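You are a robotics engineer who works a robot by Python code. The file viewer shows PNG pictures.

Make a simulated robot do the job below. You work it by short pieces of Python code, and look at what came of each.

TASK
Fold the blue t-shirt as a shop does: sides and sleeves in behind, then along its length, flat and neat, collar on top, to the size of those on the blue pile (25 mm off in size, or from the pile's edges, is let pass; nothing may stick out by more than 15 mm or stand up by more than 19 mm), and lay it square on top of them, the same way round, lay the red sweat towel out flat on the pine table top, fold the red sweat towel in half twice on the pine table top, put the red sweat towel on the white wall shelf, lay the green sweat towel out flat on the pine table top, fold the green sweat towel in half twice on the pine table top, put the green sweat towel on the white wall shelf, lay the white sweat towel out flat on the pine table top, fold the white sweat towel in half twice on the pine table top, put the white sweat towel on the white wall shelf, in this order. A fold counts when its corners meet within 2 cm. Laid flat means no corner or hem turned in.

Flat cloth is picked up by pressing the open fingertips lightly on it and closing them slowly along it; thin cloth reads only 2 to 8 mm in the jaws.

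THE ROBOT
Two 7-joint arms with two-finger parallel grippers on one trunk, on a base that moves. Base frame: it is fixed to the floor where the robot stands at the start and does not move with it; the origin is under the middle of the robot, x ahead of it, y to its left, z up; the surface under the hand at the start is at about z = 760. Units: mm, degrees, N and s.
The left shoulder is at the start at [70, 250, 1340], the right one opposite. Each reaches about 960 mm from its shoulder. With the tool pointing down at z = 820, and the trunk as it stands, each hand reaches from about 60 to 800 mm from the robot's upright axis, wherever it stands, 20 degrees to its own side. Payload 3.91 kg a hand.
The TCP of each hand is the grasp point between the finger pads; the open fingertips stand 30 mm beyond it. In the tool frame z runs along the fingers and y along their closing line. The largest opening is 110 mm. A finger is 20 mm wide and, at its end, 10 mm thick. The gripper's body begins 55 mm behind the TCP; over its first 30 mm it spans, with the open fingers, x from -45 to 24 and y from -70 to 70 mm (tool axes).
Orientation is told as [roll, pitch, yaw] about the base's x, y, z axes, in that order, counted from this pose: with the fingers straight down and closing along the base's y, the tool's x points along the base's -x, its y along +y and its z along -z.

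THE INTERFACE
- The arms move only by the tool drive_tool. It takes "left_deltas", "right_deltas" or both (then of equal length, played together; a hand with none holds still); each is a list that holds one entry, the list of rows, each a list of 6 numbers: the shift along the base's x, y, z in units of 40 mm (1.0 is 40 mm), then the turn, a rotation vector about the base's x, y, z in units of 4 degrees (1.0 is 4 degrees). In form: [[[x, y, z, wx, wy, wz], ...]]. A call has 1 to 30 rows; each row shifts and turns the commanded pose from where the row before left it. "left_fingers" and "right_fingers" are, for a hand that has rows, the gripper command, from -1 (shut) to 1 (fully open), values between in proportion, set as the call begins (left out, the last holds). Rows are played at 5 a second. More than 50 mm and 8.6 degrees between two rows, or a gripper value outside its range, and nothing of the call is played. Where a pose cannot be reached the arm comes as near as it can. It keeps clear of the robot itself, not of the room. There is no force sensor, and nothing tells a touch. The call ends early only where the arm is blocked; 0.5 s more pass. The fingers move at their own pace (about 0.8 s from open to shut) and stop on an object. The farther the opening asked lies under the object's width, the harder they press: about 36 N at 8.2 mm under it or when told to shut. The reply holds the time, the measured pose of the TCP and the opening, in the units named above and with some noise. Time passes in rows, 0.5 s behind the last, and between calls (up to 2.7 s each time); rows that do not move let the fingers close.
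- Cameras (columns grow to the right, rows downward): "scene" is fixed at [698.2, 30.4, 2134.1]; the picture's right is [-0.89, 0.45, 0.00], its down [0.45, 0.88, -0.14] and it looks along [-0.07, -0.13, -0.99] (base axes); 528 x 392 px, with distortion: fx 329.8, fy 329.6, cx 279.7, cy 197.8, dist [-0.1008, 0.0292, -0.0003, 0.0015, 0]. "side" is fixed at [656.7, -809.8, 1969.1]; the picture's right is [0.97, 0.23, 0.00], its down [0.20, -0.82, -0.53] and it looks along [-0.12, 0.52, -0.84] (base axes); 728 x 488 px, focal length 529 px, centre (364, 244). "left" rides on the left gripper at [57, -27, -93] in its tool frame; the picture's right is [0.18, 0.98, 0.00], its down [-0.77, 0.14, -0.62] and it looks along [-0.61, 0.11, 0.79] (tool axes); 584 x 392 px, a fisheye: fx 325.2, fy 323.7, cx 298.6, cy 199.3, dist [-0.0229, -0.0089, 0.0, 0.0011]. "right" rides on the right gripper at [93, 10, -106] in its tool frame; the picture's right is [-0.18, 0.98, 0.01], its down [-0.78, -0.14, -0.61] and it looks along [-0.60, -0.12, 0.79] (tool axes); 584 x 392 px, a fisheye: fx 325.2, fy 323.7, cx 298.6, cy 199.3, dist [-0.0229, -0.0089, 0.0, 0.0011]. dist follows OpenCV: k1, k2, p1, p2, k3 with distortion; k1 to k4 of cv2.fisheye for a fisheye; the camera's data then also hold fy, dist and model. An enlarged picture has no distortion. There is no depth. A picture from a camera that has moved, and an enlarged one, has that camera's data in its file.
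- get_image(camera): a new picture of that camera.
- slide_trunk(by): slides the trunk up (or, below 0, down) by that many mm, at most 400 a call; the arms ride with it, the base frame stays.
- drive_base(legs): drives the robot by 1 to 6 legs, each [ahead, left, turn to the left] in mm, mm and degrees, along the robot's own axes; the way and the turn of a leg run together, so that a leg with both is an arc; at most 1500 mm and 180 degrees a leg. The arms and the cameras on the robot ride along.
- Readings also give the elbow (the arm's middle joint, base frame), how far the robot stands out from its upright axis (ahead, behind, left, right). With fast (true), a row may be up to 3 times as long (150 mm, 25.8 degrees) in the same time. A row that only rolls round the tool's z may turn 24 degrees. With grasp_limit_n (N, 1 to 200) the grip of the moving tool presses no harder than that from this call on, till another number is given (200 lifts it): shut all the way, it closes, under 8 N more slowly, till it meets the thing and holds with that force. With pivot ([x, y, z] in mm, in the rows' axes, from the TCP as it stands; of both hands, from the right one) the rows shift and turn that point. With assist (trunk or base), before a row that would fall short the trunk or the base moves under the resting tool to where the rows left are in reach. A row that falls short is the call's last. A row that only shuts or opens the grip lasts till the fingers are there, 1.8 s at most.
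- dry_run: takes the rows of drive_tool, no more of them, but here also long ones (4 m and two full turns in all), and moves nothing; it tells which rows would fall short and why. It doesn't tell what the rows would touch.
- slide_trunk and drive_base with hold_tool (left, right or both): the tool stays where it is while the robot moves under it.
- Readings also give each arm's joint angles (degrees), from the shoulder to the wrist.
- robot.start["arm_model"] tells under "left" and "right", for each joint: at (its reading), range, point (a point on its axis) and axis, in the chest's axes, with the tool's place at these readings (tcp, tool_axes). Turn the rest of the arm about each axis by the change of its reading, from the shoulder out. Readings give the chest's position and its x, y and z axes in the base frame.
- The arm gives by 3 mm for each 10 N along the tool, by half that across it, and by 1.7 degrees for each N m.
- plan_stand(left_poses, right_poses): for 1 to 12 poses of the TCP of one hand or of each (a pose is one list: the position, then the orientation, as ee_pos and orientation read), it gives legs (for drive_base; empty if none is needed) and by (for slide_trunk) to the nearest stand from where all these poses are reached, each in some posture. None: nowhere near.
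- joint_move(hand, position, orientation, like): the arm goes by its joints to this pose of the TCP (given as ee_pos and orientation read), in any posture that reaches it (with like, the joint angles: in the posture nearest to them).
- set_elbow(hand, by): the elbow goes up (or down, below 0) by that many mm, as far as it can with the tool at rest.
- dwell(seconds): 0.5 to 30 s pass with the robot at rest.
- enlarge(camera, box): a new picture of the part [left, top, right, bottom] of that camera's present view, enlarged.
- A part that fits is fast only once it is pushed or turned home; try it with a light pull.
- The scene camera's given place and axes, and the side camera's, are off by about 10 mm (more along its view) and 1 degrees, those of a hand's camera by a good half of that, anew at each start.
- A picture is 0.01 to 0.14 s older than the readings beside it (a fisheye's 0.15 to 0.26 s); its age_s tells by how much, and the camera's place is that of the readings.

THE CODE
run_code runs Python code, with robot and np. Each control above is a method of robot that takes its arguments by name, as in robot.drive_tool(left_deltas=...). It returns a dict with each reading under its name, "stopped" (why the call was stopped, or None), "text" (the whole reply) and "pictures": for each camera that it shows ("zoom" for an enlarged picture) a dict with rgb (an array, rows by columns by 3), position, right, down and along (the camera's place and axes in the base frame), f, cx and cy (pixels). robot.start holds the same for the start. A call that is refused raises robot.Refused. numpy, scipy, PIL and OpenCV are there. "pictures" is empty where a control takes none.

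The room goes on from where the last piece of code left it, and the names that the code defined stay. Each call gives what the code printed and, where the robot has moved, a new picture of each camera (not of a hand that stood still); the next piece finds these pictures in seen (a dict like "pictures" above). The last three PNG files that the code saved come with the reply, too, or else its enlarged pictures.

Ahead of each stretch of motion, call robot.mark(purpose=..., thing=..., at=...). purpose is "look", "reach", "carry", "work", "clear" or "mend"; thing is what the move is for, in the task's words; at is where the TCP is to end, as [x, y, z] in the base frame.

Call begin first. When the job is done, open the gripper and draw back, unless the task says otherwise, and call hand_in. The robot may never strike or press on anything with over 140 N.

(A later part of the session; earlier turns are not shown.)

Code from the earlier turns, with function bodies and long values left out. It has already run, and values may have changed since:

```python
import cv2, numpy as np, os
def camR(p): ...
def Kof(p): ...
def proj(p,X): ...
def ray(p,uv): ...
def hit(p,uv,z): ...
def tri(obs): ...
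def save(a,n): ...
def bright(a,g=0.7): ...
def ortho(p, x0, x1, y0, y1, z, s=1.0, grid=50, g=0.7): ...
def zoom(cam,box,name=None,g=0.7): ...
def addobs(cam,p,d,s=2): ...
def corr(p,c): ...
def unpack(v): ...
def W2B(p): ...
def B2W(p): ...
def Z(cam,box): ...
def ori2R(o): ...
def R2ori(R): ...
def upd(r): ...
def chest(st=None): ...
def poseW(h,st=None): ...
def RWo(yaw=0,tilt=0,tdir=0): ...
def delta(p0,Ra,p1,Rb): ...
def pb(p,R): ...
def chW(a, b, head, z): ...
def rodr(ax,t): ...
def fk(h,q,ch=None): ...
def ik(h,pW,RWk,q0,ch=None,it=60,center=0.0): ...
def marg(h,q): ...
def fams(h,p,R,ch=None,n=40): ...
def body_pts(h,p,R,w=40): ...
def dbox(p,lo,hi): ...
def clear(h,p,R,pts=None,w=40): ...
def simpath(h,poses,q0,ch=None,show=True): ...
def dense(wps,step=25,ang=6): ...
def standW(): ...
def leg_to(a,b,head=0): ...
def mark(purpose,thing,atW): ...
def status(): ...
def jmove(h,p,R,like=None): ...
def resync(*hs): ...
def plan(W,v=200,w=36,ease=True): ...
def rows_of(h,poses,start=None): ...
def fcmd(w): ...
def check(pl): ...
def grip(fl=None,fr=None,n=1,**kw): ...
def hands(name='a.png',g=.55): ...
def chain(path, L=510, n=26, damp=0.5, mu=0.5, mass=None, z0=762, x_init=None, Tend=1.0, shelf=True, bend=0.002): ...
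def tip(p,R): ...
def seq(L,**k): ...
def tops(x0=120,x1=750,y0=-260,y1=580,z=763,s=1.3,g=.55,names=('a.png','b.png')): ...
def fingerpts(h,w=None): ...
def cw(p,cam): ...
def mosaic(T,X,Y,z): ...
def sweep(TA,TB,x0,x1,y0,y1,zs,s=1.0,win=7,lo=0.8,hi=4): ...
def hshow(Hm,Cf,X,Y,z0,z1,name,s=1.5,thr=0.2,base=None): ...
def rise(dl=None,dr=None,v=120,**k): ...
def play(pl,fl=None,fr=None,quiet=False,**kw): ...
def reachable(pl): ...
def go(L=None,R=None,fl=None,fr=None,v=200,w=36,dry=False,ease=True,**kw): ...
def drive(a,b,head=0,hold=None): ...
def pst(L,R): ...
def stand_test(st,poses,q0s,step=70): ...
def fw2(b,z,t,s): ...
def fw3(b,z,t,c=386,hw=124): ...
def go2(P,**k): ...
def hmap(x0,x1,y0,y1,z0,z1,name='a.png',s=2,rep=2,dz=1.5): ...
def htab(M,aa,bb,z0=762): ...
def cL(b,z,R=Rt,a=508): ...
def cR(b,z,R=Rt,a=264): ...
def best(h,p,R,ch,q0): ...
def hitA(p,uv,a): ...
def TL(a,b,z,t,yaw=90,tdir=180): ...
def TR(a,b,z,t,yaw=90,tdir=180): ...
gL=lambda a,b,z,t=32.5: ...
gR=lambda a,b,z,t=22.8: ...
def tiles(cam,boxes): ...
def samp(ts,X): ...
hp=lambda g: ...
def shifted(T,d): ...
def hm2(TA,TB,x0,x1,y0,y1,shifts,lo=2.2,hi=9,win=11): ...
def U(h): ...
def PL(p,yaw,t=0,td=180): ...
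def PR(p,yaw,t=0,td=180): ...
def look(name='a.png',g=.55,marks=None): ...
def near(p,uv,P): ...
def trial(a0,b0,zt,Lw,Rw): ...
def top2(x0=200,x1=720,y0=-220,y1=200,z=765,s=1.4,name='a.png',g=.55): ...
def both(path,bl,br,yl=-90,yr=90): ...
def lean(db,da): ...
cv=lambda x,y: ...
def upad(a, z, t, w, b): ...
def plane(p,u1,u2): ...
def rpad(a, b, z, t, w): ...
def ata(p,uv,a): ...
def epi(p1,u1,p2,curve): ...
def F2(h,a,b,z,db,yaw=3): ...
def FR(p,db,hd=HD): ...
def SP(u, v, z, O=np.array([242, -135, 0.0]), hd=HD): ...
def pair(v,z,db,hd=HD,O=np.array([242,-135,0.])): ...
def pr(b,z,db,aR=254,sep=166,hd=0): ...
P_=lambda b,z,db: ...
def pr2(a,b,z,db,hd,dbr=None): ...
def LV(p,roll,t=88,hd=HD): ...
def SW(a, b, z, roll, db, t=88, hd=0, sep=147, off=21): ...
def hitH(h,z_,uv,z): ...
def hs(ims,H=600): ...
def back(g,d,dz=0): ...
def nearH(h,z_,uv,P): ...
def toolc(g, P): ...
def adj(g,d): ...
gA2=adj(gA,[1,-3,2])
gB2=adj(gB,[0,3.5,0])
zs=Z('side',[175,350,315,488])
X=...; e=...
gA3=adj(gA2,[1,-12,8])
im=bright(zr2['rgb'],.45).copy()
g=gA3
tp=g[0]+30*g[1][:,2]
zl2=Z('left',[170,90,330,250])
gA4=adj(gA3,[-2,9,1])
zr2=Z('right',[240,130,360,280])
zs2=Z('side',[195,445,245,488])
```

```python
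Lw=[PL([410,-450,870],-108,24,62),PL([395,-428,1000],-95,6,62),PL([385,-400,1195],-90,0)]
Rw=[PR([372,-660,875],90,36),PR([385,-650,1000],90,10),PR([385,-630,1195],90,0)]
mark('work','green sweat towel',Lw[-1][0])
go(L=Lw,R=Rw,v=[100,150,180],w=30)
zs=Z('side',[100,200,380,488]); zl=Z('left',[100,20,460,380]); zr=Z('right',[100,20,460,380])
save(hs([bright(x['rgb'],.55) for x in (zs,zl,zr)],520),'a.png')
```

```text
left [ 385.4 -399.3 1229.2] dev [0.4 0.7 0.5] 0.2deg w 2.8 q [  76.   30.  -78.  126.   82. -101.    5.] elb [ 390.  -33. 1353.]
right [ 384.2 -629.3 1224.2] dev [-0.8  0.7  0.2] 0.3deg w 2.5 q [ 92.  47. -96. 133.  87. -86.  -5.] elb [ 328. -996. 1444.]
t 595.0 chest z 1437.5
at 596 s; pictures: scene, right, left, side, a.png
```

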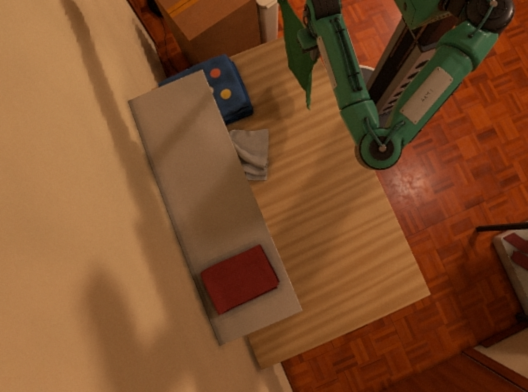

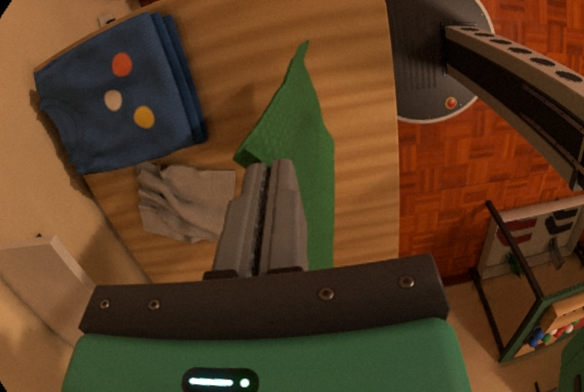

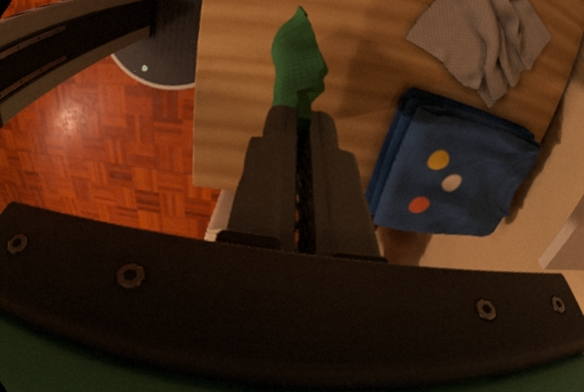

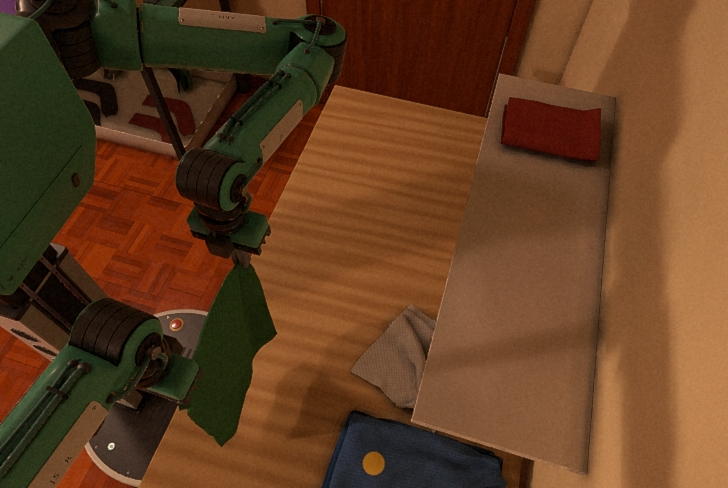

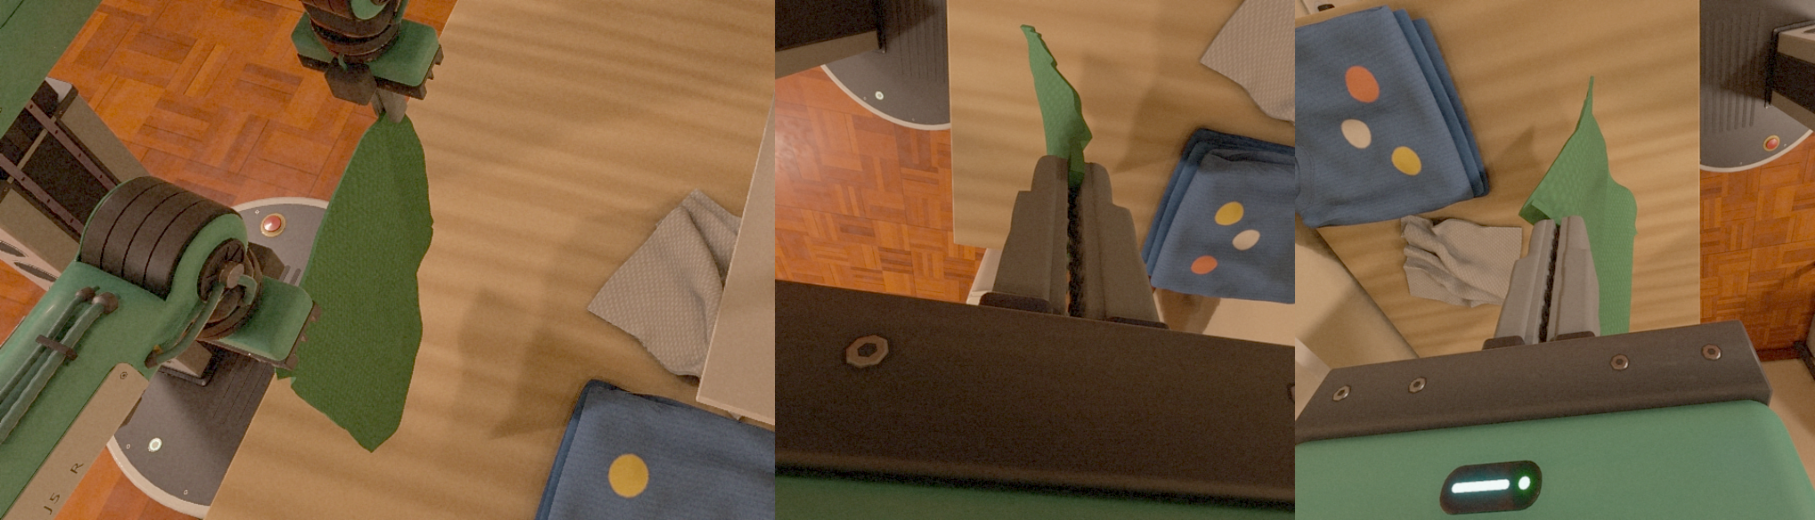

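```python
k=520/488
c1=tri([(zs,(371/k,451/k)),(zr,((1591-1295)*584/520,76*584/520))]); c2=tri([(zs,(432/k,222/k)),(zl,((1023-775)*584/520,27*584/520))])
print(c1,c2)
print(tri([(zs,(420/k,325/k)),(zl,((1023-775)*584/520,27*584/520))]))
mark('carry','green sweat towel',[198,93,1229])
drive(-215,25,0)
zs=Z('side',[130,0,420,260]); zl=Z('left',[100,0,460,300]); zr=Z('right',[100,0,460,300])
save(hs([bright(x['rgb'],.55) for x in (zs,zl,zr)],520),'a.png')
```

```text
(array([ 376.1, -625.3,  784.4]), [array([ 0.8, -4.7]), array([-1.6, -4.6])]) (array([ 348.6, -379.5,  875.3]), [array([-11.4,   1.1]), array([15.1, -5.4])])
(array([ 305.5, -417.4,  548.2]), [array([-0.4,  0.1]), array([ 0.4, -0.2])])
left [ 198.8   92.7 1229.3] ori [  0.1  -0.1 -90.2] w 2.8 q [  75.7   29.4  -78.3  126.2   82.2 -100.9    4.5] elb [ 204.3  457.6 1353. ]
right [ 198.1 -136.8 1224. ] ori [ 0.  -0.2 89.9] w 2.5 q [ 91.5  47.5 -95.8 132.4  87.4 -85.6  -4.9] elb [ 141.6 -503.8 1442.9]
stand [-216.6   30.3    0.2] chest z 1437.5 t 599.2 stopped None
at 600 s; pictures: scene, right, left, side, a.png
```

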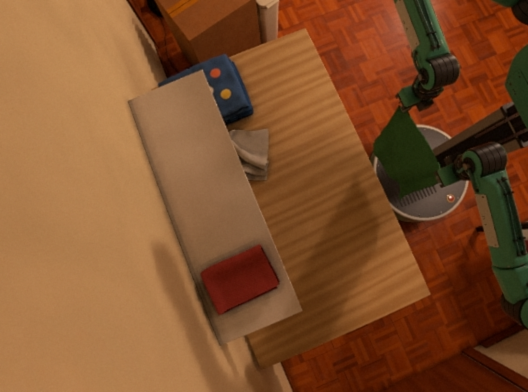

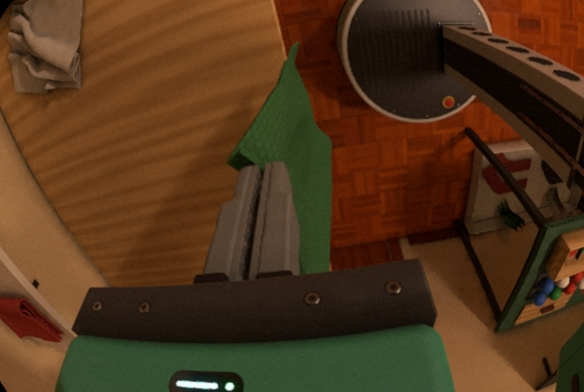

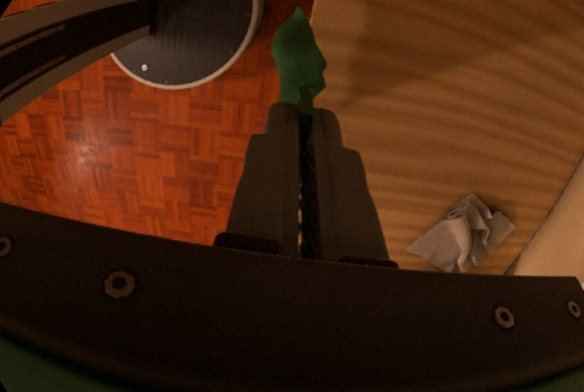

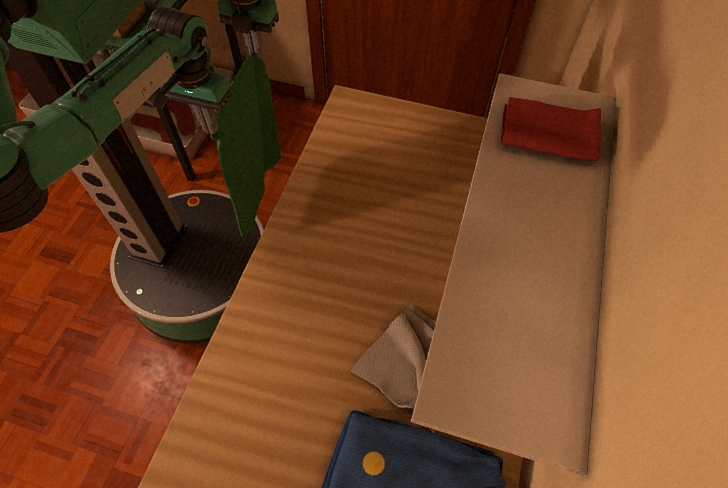

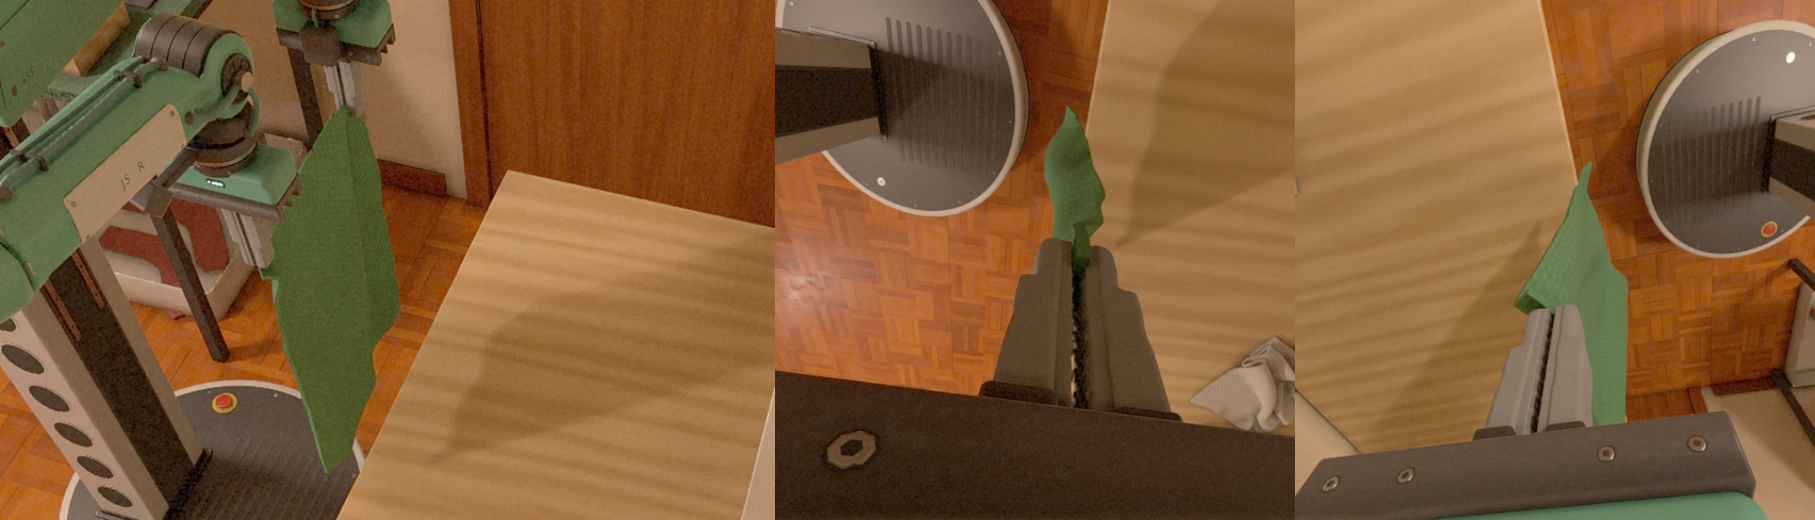

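```python
zs=Z('side',[205,40,300,245]); zc=Z('scene',[360,95,455,205]); 
save(bright(zs['rgb'],.45),'a.png'); save(bright(zc['rgb'],.45),'b.png')
zl=Z('left',[240,0,360,130]); zr=Z('right',[210,30,360,200]); save(hs([bright(x['rgb'],.5) for x in (zl,zr)],584),'c.png')
```

```text
at 602 s; pictures: a.png, b.png, c.png
```

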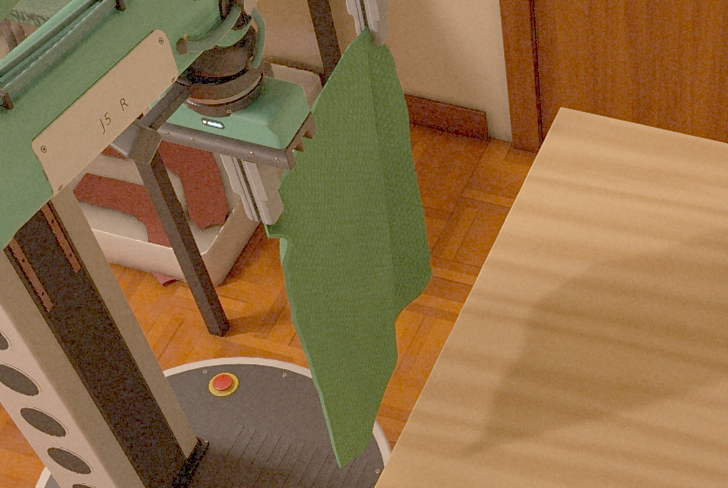

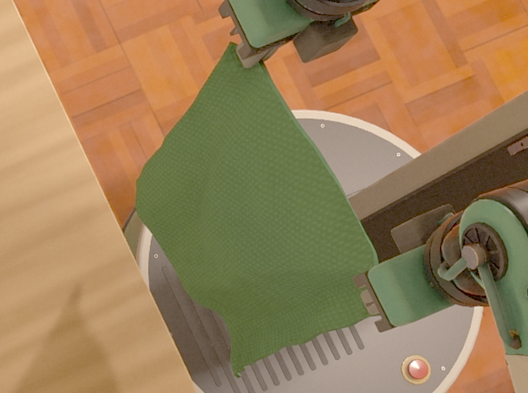

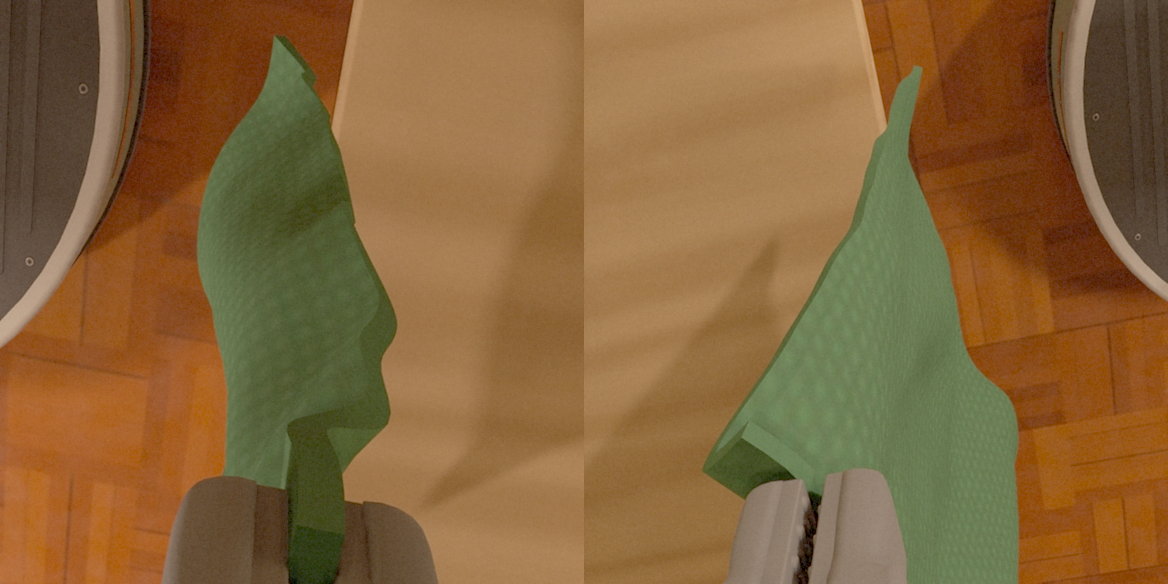

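```python
bl,br=174,-63
path=[(180,1165,-6),(176,1105,-8),(235,1040,-5),(335,915,0),(425,825,0)]
offs=[(0,8),(0,10),(2,10),(7,8),(11,3)]
Lw=[PL([a,bl-(30 if i==0 else 0),z],-90,t) for i,(a,z,t) in enumerate(path)]
Rw=[PR([a+o[0],br-(27 if i==0 else 0),z+o[1]],90,t) for i,((a,z,t),o) in enumerate(zip(path,offs))]
mark('work','green sweat towel',[625,bl,810])
go(L=Lw,R=Rw,v=150)
top2(100,700,-200,280,765,1.2)
```

```text
left [424.9 173.  858. ] dev [-0.1 -1.  -0.7] 0.2deg w 2.8 q [ 54.  19. -87.  58.  64. -65. -46.] elb [ 168.  391. 1213.]
right [436.1 -62.3 855.8] dev [ 0.1  0.7 -1.2] 0.3deg w 2.4 q [  61.   11. -103.   51.   77.  -59.  -43.] elb [ 202. -279. 1243.]
t 606.5 chest z 1437.2
at 607 s; pictures: scene, right, left, side, a.png
```

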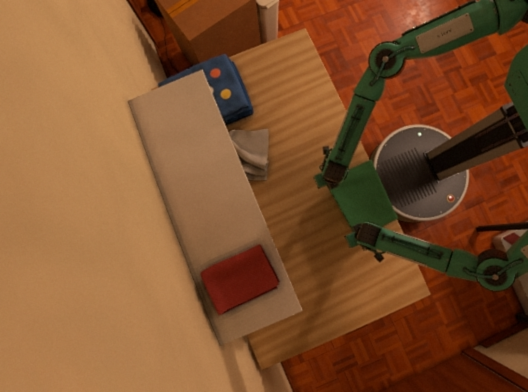

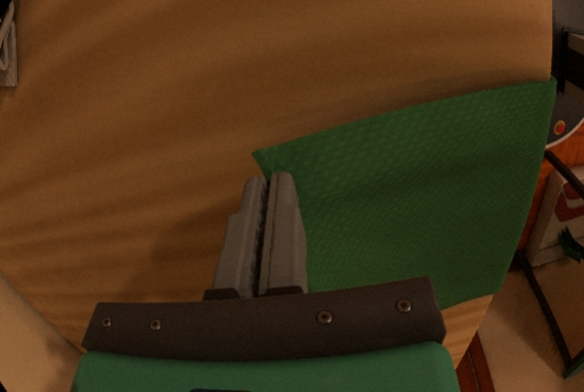

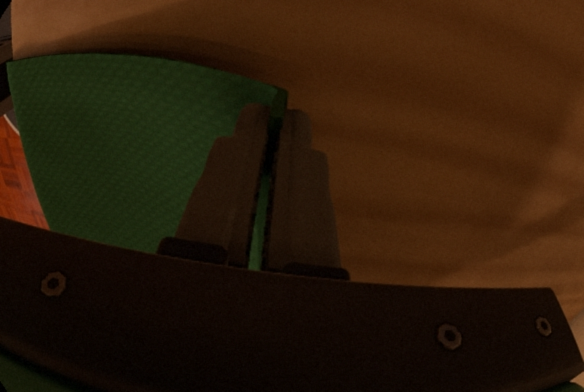

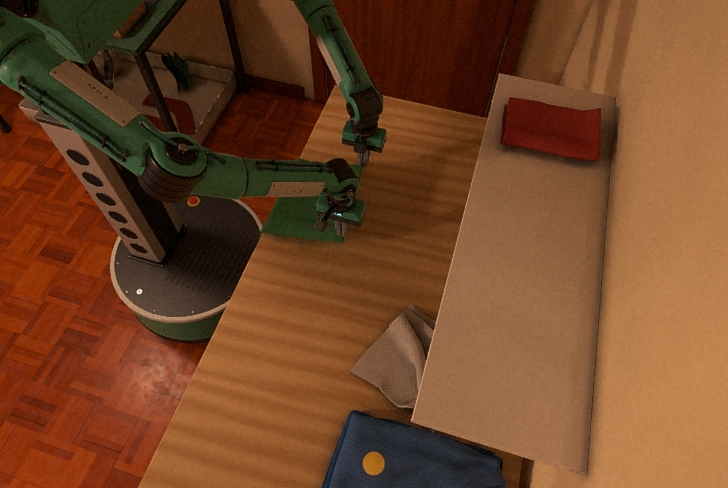

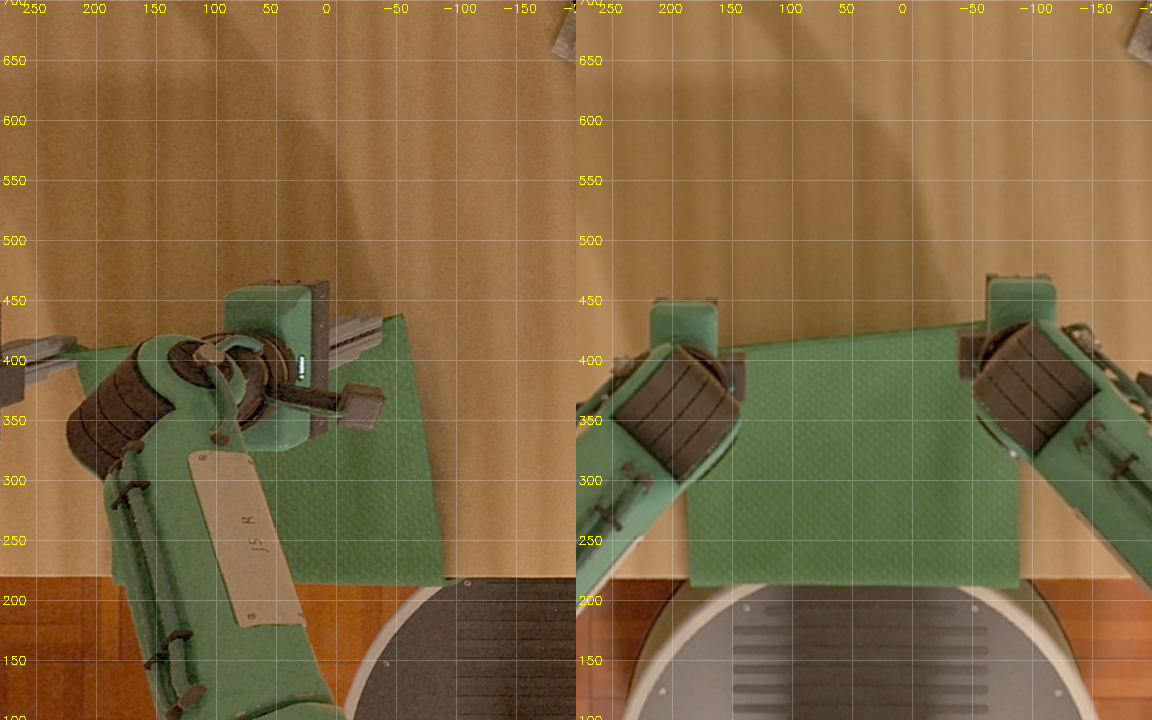

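```python
drive(-30,30,0)
a_,b_=top2(150,720,-200,280,765,1.2)
```

```text
left [611.9 172.  856.8] ori [ -0.2  -0.1 -89.9] w 2.8 q [ 54.1  19.2 -86.8  58.3  64.3 -65.2 -46. ] elb [ 354.   389.3 1212.9]
right [622.9 -63.7 855. ] ori [ 0.1 -0.3 89.8] w 2.4 q [  61.3   11.  -102.6   51.    77.3  -58.6  -43.2] elb [ 387.4 -280.1 1243.1]
stand [-24.6  27.4  -0.1] chest z 1437.1 t 610.5 stopped None
at 610 s; pictures: scene, right, left, side, a.png
```

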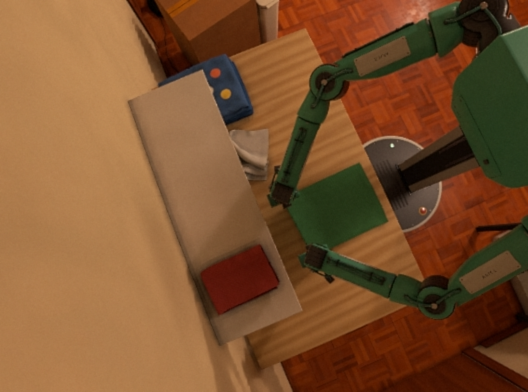

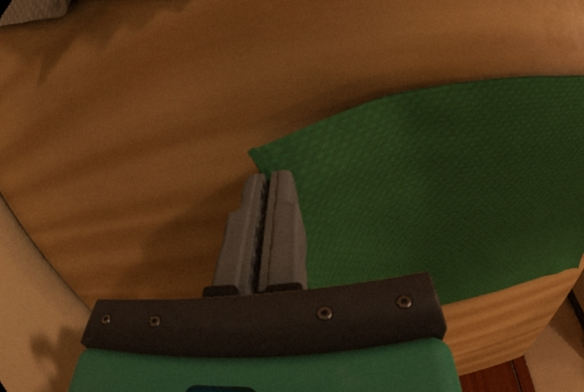

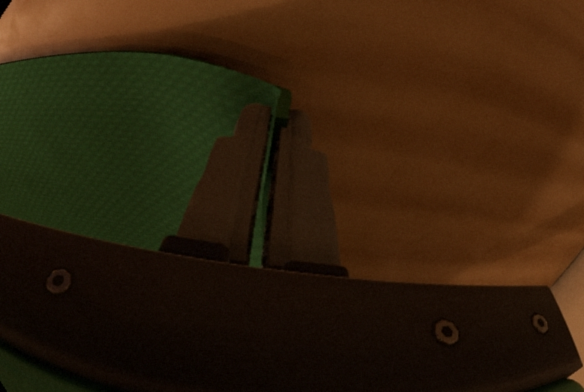

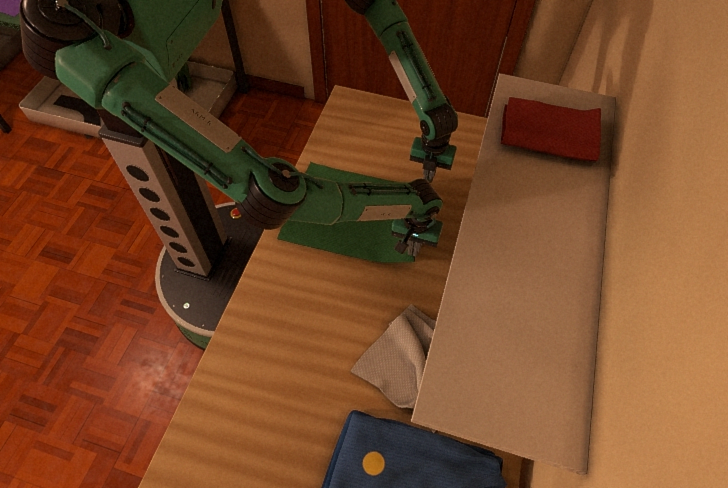

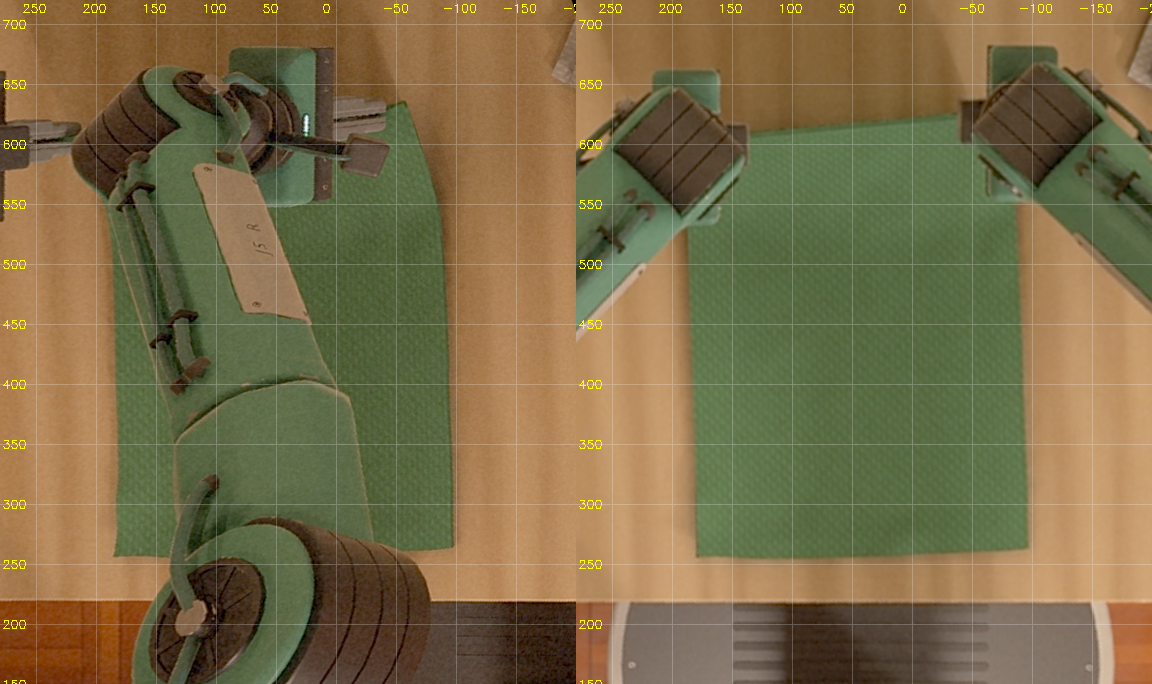

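```python
Lw=[PL([621,173,794],-90,1),PL([629,173,775],-90,2)]; Rw=[PR([636,-64,794],90,2),PR([644,-64,772],90,4)]
go(L=Lw,R=Rw,v=80)
mark('clear','green sweat towel',PL([634,172,815],-90,2)[0])
play({'left':[PL([632,173,778],-90,2),PL([636,173,783],-90,2),PL([638,173,793],-90,2),PL([638,172,805],-90,2),PL([638,172,812],-90,2)],
      'right':[PR([645,-64,777],90,4),PR([645,-64,784],90,4),PR([644,-65,795],90,3),PR([643,-66,806],90,3),PR([642,-67,812],90,3)]},fl=36,fr=36)
upd(robot.dwell(seconds=1.5))
a_,b_=top2(200,720,-170,260,764,1.4)
zl,zr=look('b.png')
```

```text
left [626.8 171.7 809.4] dev [-1.1 -1.3  0.7] 0.2deg w 2.8 q [ 51.  13. -86.  44.  64. -59. -52.] elb [ 351.  348. 1193.]
right [640.7 -62.8 800.7] dev [-1.2  1.2 -0.2] 0.4deg w 2.4 q [  56.    3. -101.   33.   77.  -52.  -52.] elb [ 369. -225. 1209.]
t 612.0 chest z 1437.2
left [635.9 171.8 846.2] dev [-1.1 -0.2  0.5] 0.2deg w 35.8 q [ 54.  16. -85.  50.  64. -63. -50.] elb [ 358.  366. 1208.]
right [638.3 -66.6 842. ] dev [-2.2  0.4  1. ] 0.3deg w 36.4 q [  60.    9. -103.   46.   76.  -55.  -45.] elb [ 384. -267. 1237.]
t 614.0 chest z 1437.4
at 616 s; pictures: scene, right, left, side, a.png, b.png
```

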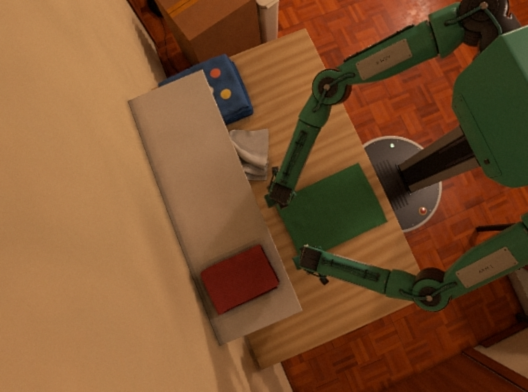

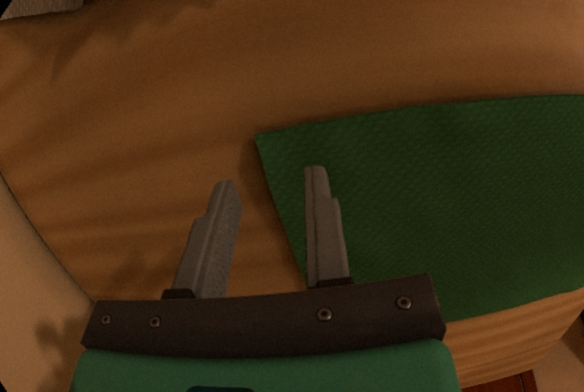

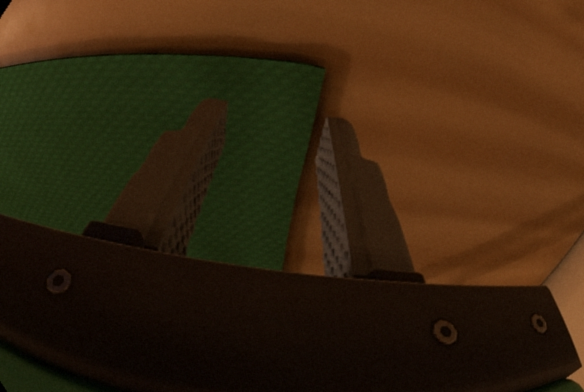

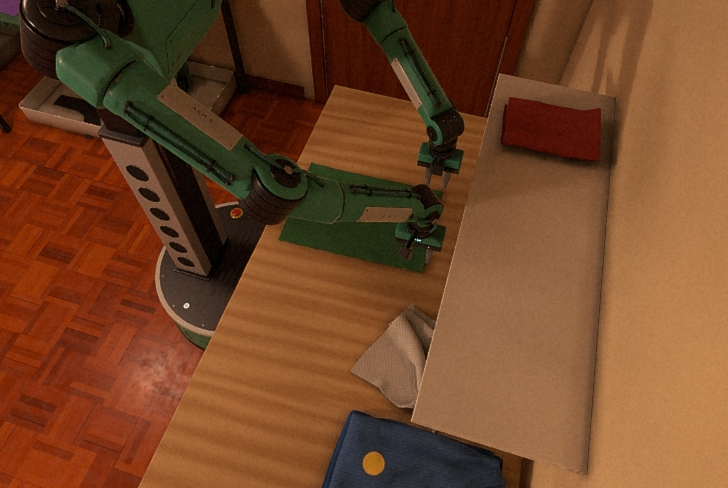

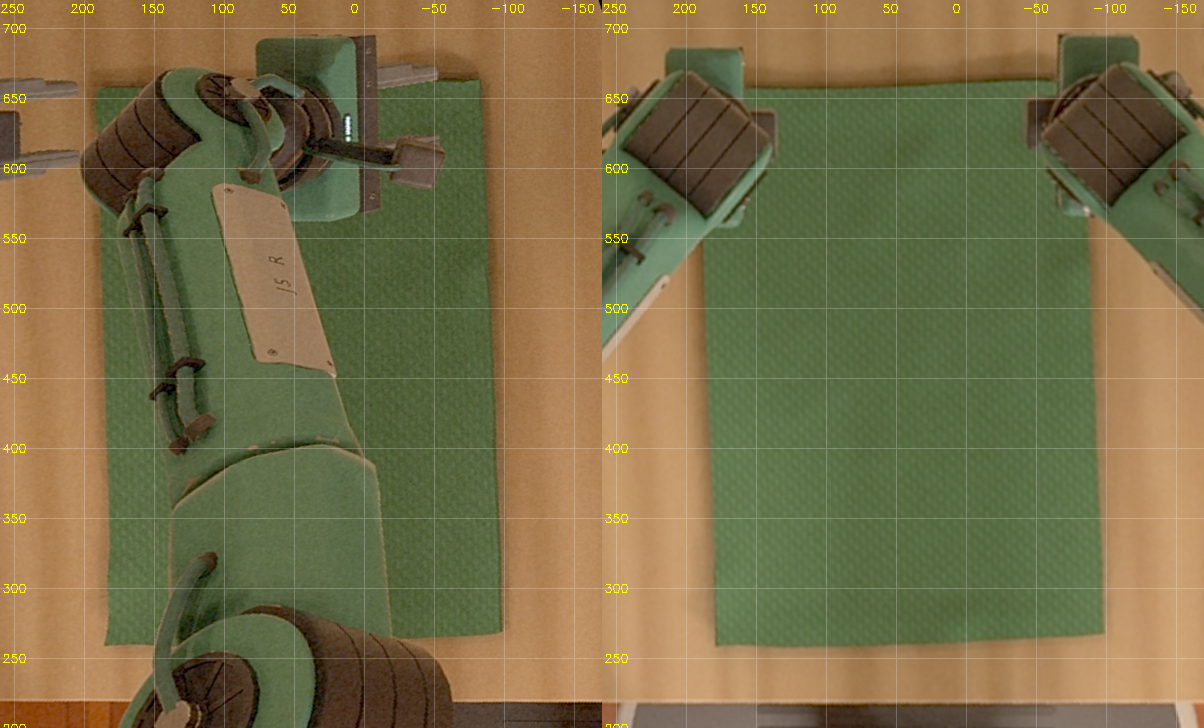

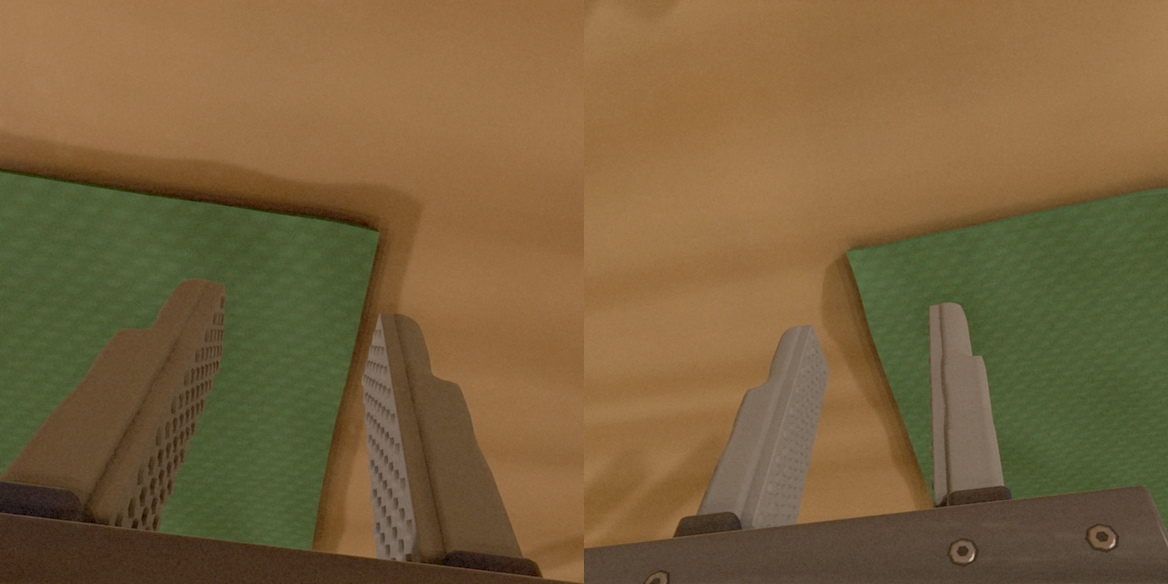

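```python
cL=hitH('left',zl,(378,231),764.5+3.7); cR=hitH('right',zr,(849-584,252),764.5-1)
eL=hitH('left',zl,(315,540),764.5+3.7); eR=hitH('right',zr,(925-584,480),763.5)
print(cL,eL,cR,eR, np.linalg.norm(cL-cR))
pL=PL([cL[0]-6,cL[1]-16,760.5],-90+1.5,-3,181.5); pR=PR([cR[0]-6,cR[1]+16,760.5],90+1.5,-3,181.5)
go(L=[back(pL,20),pL],R=[back(pR,20),pR],v=60,dry=True)
```

```text
[657.  185.1 768.2] [660.4  40.3 768.2] [654.  -76.8 763.5] [648.6  64.2 763.5] 261.9858410675749
left err 11 margin 3 clear shelf/wall/table [ 48.2 262.1  52.1] q end [ 51.3   0.2 -74.9  18.   63.8 -60.8 -68.6] elbow [ 359.7  261.  1190.4]
right err 25 margin 1 clear shelf/wall/table [ 53.5 265.6  47.4] q end [ 51.7  -3.4 -83.7  18.   69.6 -59.8 -66.7] elbow [ 357.5 -177.7 1192.4]
rows 6 dry: right hand would fall short: row 5, 6 (row 5: the arm is stretched; short by 10.0 mm and 0.0 degrees; the last pose is in reach with the trunk moved by -150.0 mm; with assist the robot looks for a place from which the rows are in reach)
at 616 s; pictures: scene, side
```

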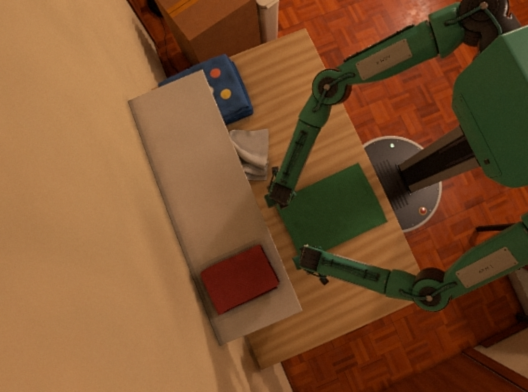

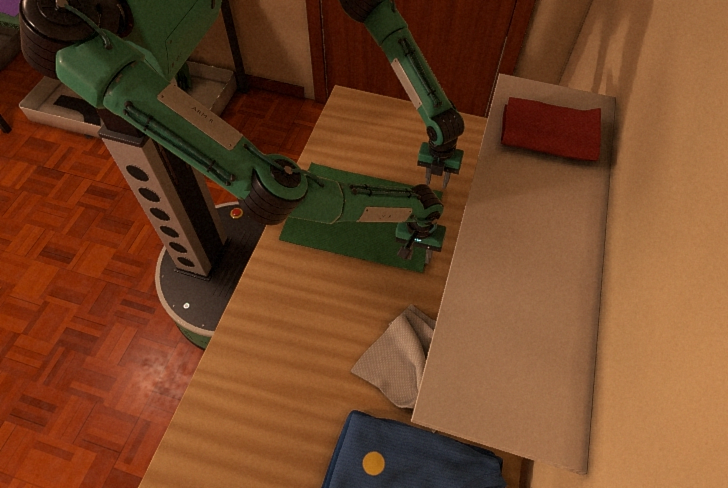

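```python
mark('reach','green sweat towel',pL[0])
up=np.array([0,0,60.])
go(L=[(pL[0]+up,pL[1])],R=[(pR[0]+up,pR[1])],v=60)
upd(robot.slide_trunk(by=-50)); resync(); status()
go(L=[pL],R=[pR],v=25)
grip(0,0,n=4,grasp_limit_n=30)
zl,zr=look('a.png')
```

```text
left [650.5 168.5 855.1] dev [-2.1 -0.7  0.9] 0.3deg w 35.8 q [ 55.  11. -83.  42.  68. -67. -56.] elb [ 369.  336. 1214.]
right [648.  -60.5 850.4] dev [-1.6  0.3  0.9] 0.2deg w 36.4 q [  60.    4. -100.   36.   82.  -61.  -56.] elb [ 387. -233. 1235.]
t 616.5 chest z 1437.4
left [651.1 168.6 805.8] ori [ -2.8  -0.1 -88.4] w 35.8 q [ 55.8  11.4 -84.8  41.3  69.6 -66.1 -55.5] elb [ 370.5  336.  1166.9]
right [647.9 -60.3 800.6] ori [ 2.9 -0.2 91.6] w 36.4 q [ 60.    4.2 -99.6  35.6  82.4 -61.3 -56. ] elb [ 386.2 -233.  1185.1]
stand [-24.7  27.4  -0.1] chest z 1388.1 t 617.7 stopped None
left [653.  168.9 795.5] dev [ 0.4 -0.2  1.3] 0.5deg w 36.1 q [ 55.   9. -84.  36.  70. -66. -59.] elb [ 371.  319. 1164.]
right [650.3 -61.  790.1] dev [ 0.7 -0.2  0.6] 0.3deg w 36.4 q [ 59.   2. -99.  30.  83. -61. -59.] elb [ 382. -213. 1179.]
t 618.7 chest z 1388.3
left [653.3 168.4 796.6] dev [ 0.7 -0.7  2.4] 0.5deg w 3.5 q [ 55.   9. -84.  36.  70. -66. -59.] elb [ 371.  319. 1164.]
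right [650.4 -60.4 790.6] dev [0.8 0.4 1.1] 0.3deg w 2.6 q [ 59.   1. -99.  29.  83. -61. -60.] elb [ 382. -212. 1178.]
t 620.6 chest z 1387.9
at 621 s; pictures: scene, right, left, side, a.png
```

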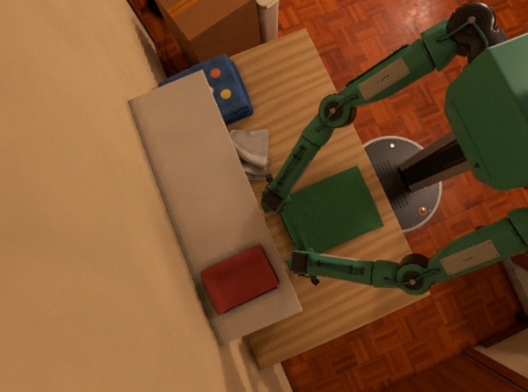

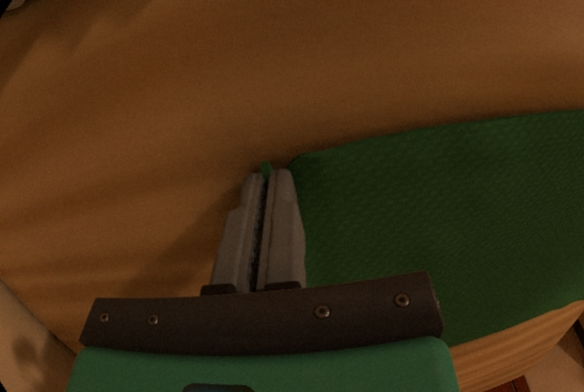

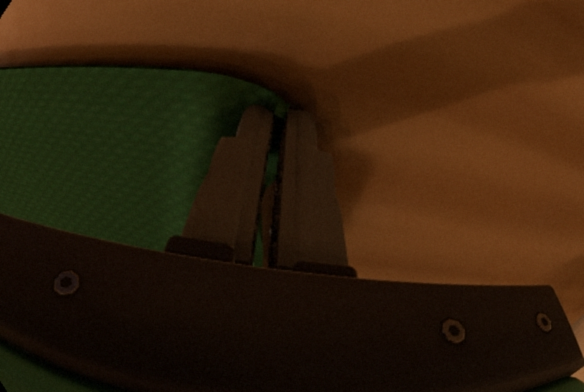

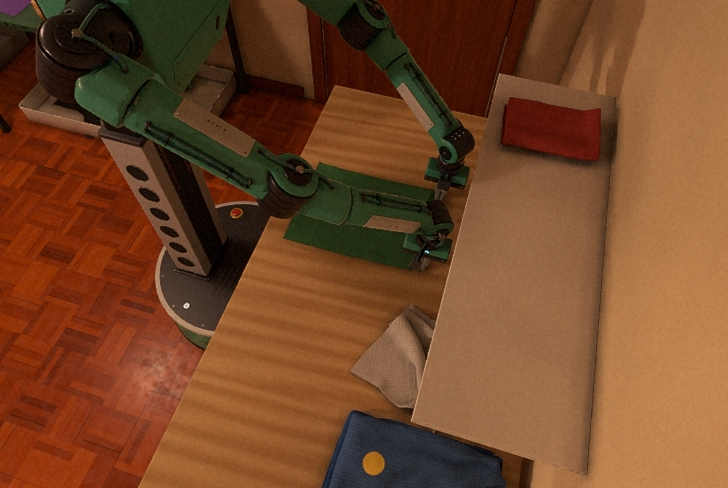

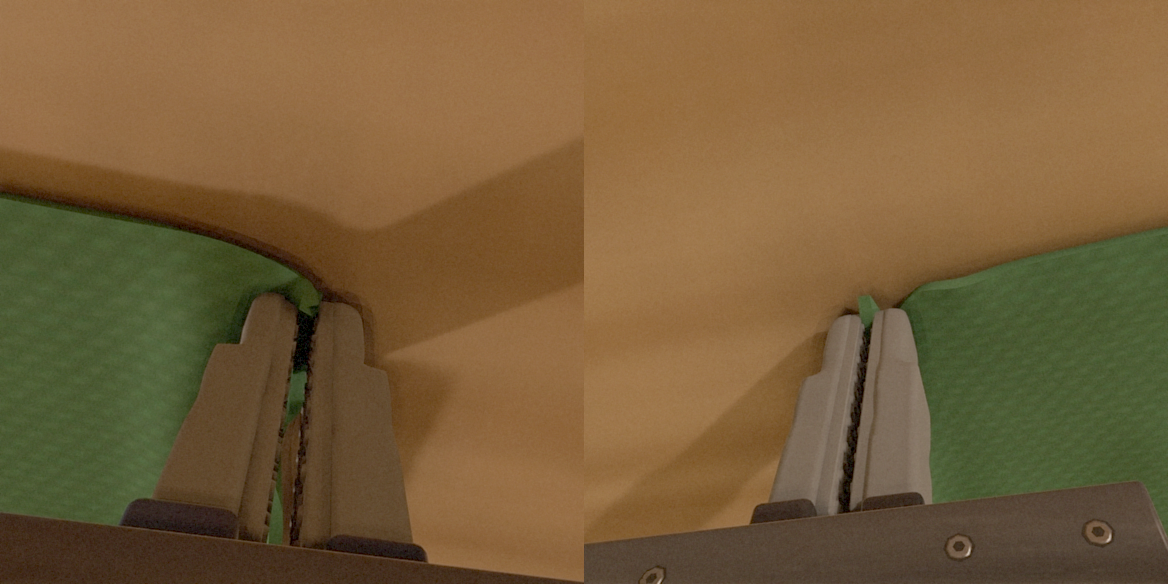

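```python
zl2=Z('left',[235,75,315,185]); zr2=Z('right',[225,135,305,225]); zs2=Z('side',[405,245,450,280])
save(hs([bright(zl2['rgb'],.4),bright(zr2['rgb'],.45),bright(zs2['rgb'],.5)],520),'a.png')
a_,b_=top2(200,720,-170,260,764,1.4,'b.png')
```

```text
at 621 s; pictures: a.png, b.png
```

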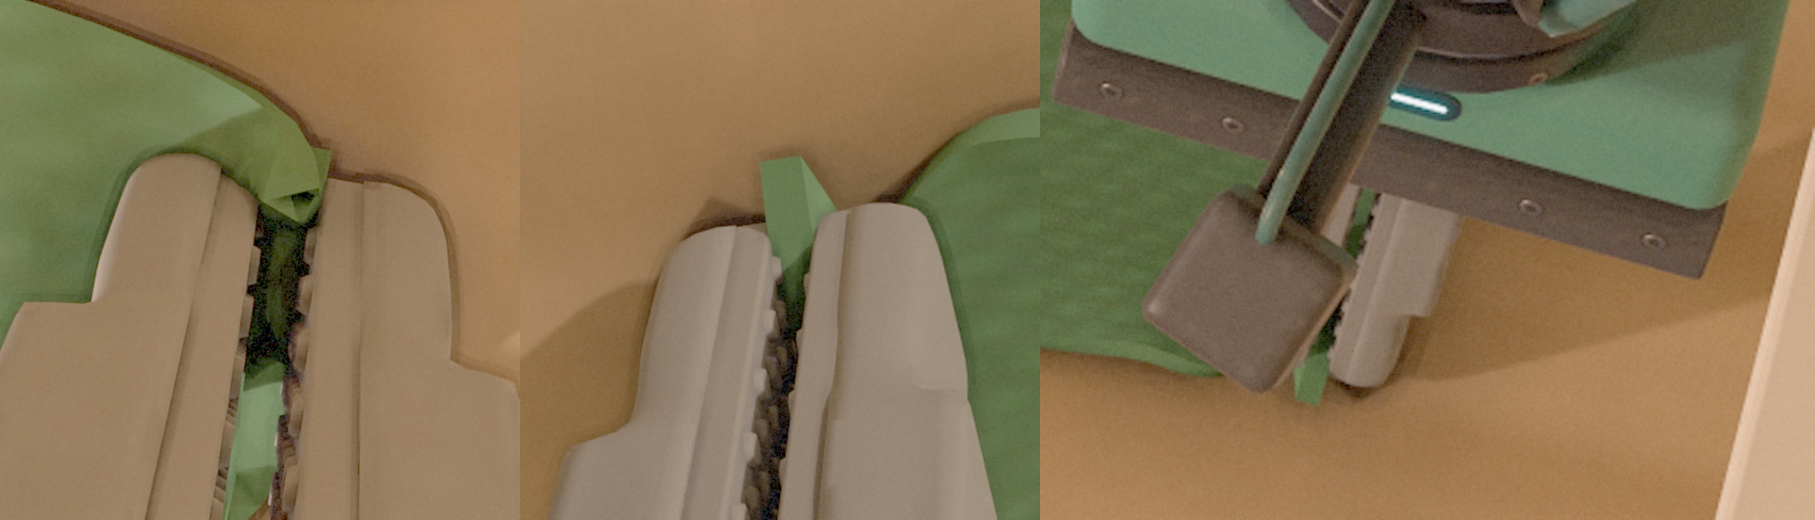

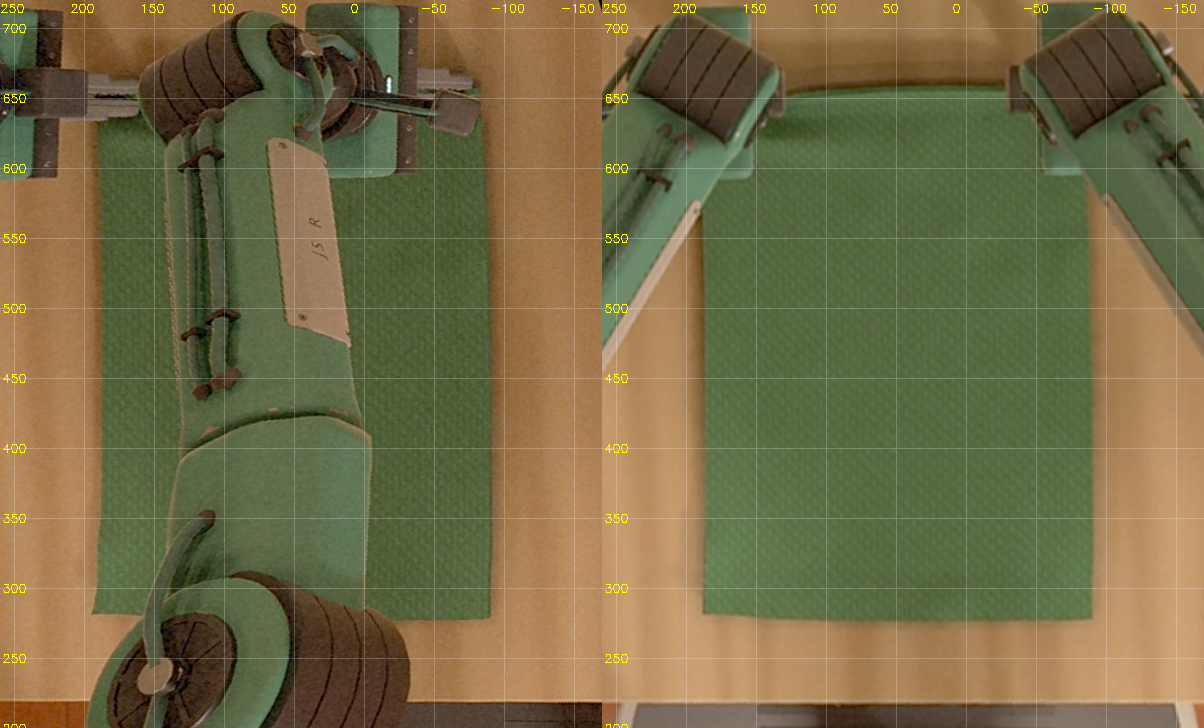

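```python
path=[(641,790,-2),(578,868,3),(505,945,7),(420,882,14),(350,815,20)]
oL=[(0,0),(-3,-3),(3,-8),(9,-5),(12,-2)]; oR=[(0,0),(0,0),(-4,2),(-7,1),(-8,0)]
Lw=[PL([a+o[0],169+i*0.5,z+o[1]],-90+1.5*(1-i/4),t) for i,((a,z,t),o) in enumerate(zip(path,oL))]
Rw=[PR([a+o[0],-60.5-i*0.2,z+o[1]],90+1.5*(1-i/4),t) for i,((a,z,t),o) in enumerate(zip(path,oR))]
mark('work','green sweat towel',PL([308,171,776],-90,24)[0])
go(L=Lw,R=Rw,v=[80,150,150,150,120])
zl,zr=look('a.png')
a_,b_=top2(200,560,-170,260,764,1.8,'b.png')
```

```text
left [351.2 171.  844.8] dev [-0.6  0.  -0.1] 0.4deg w 3.2 q [ 41.  40. -98. 115.  16. -74.   2.] elb [ 249.  520. 1144.]
right [331.5 -62.  842.5] dev [-0.2 -0.7  0.3] 0.1deg w 2.5 q [  55.   28. -118.  113.   20.  -74.   21.] elb [ 334. -392. 1174.]
t 625.5 chest z 1387.6
at 626 s; pictures: scene, right, left, side, a.png, b.png
```

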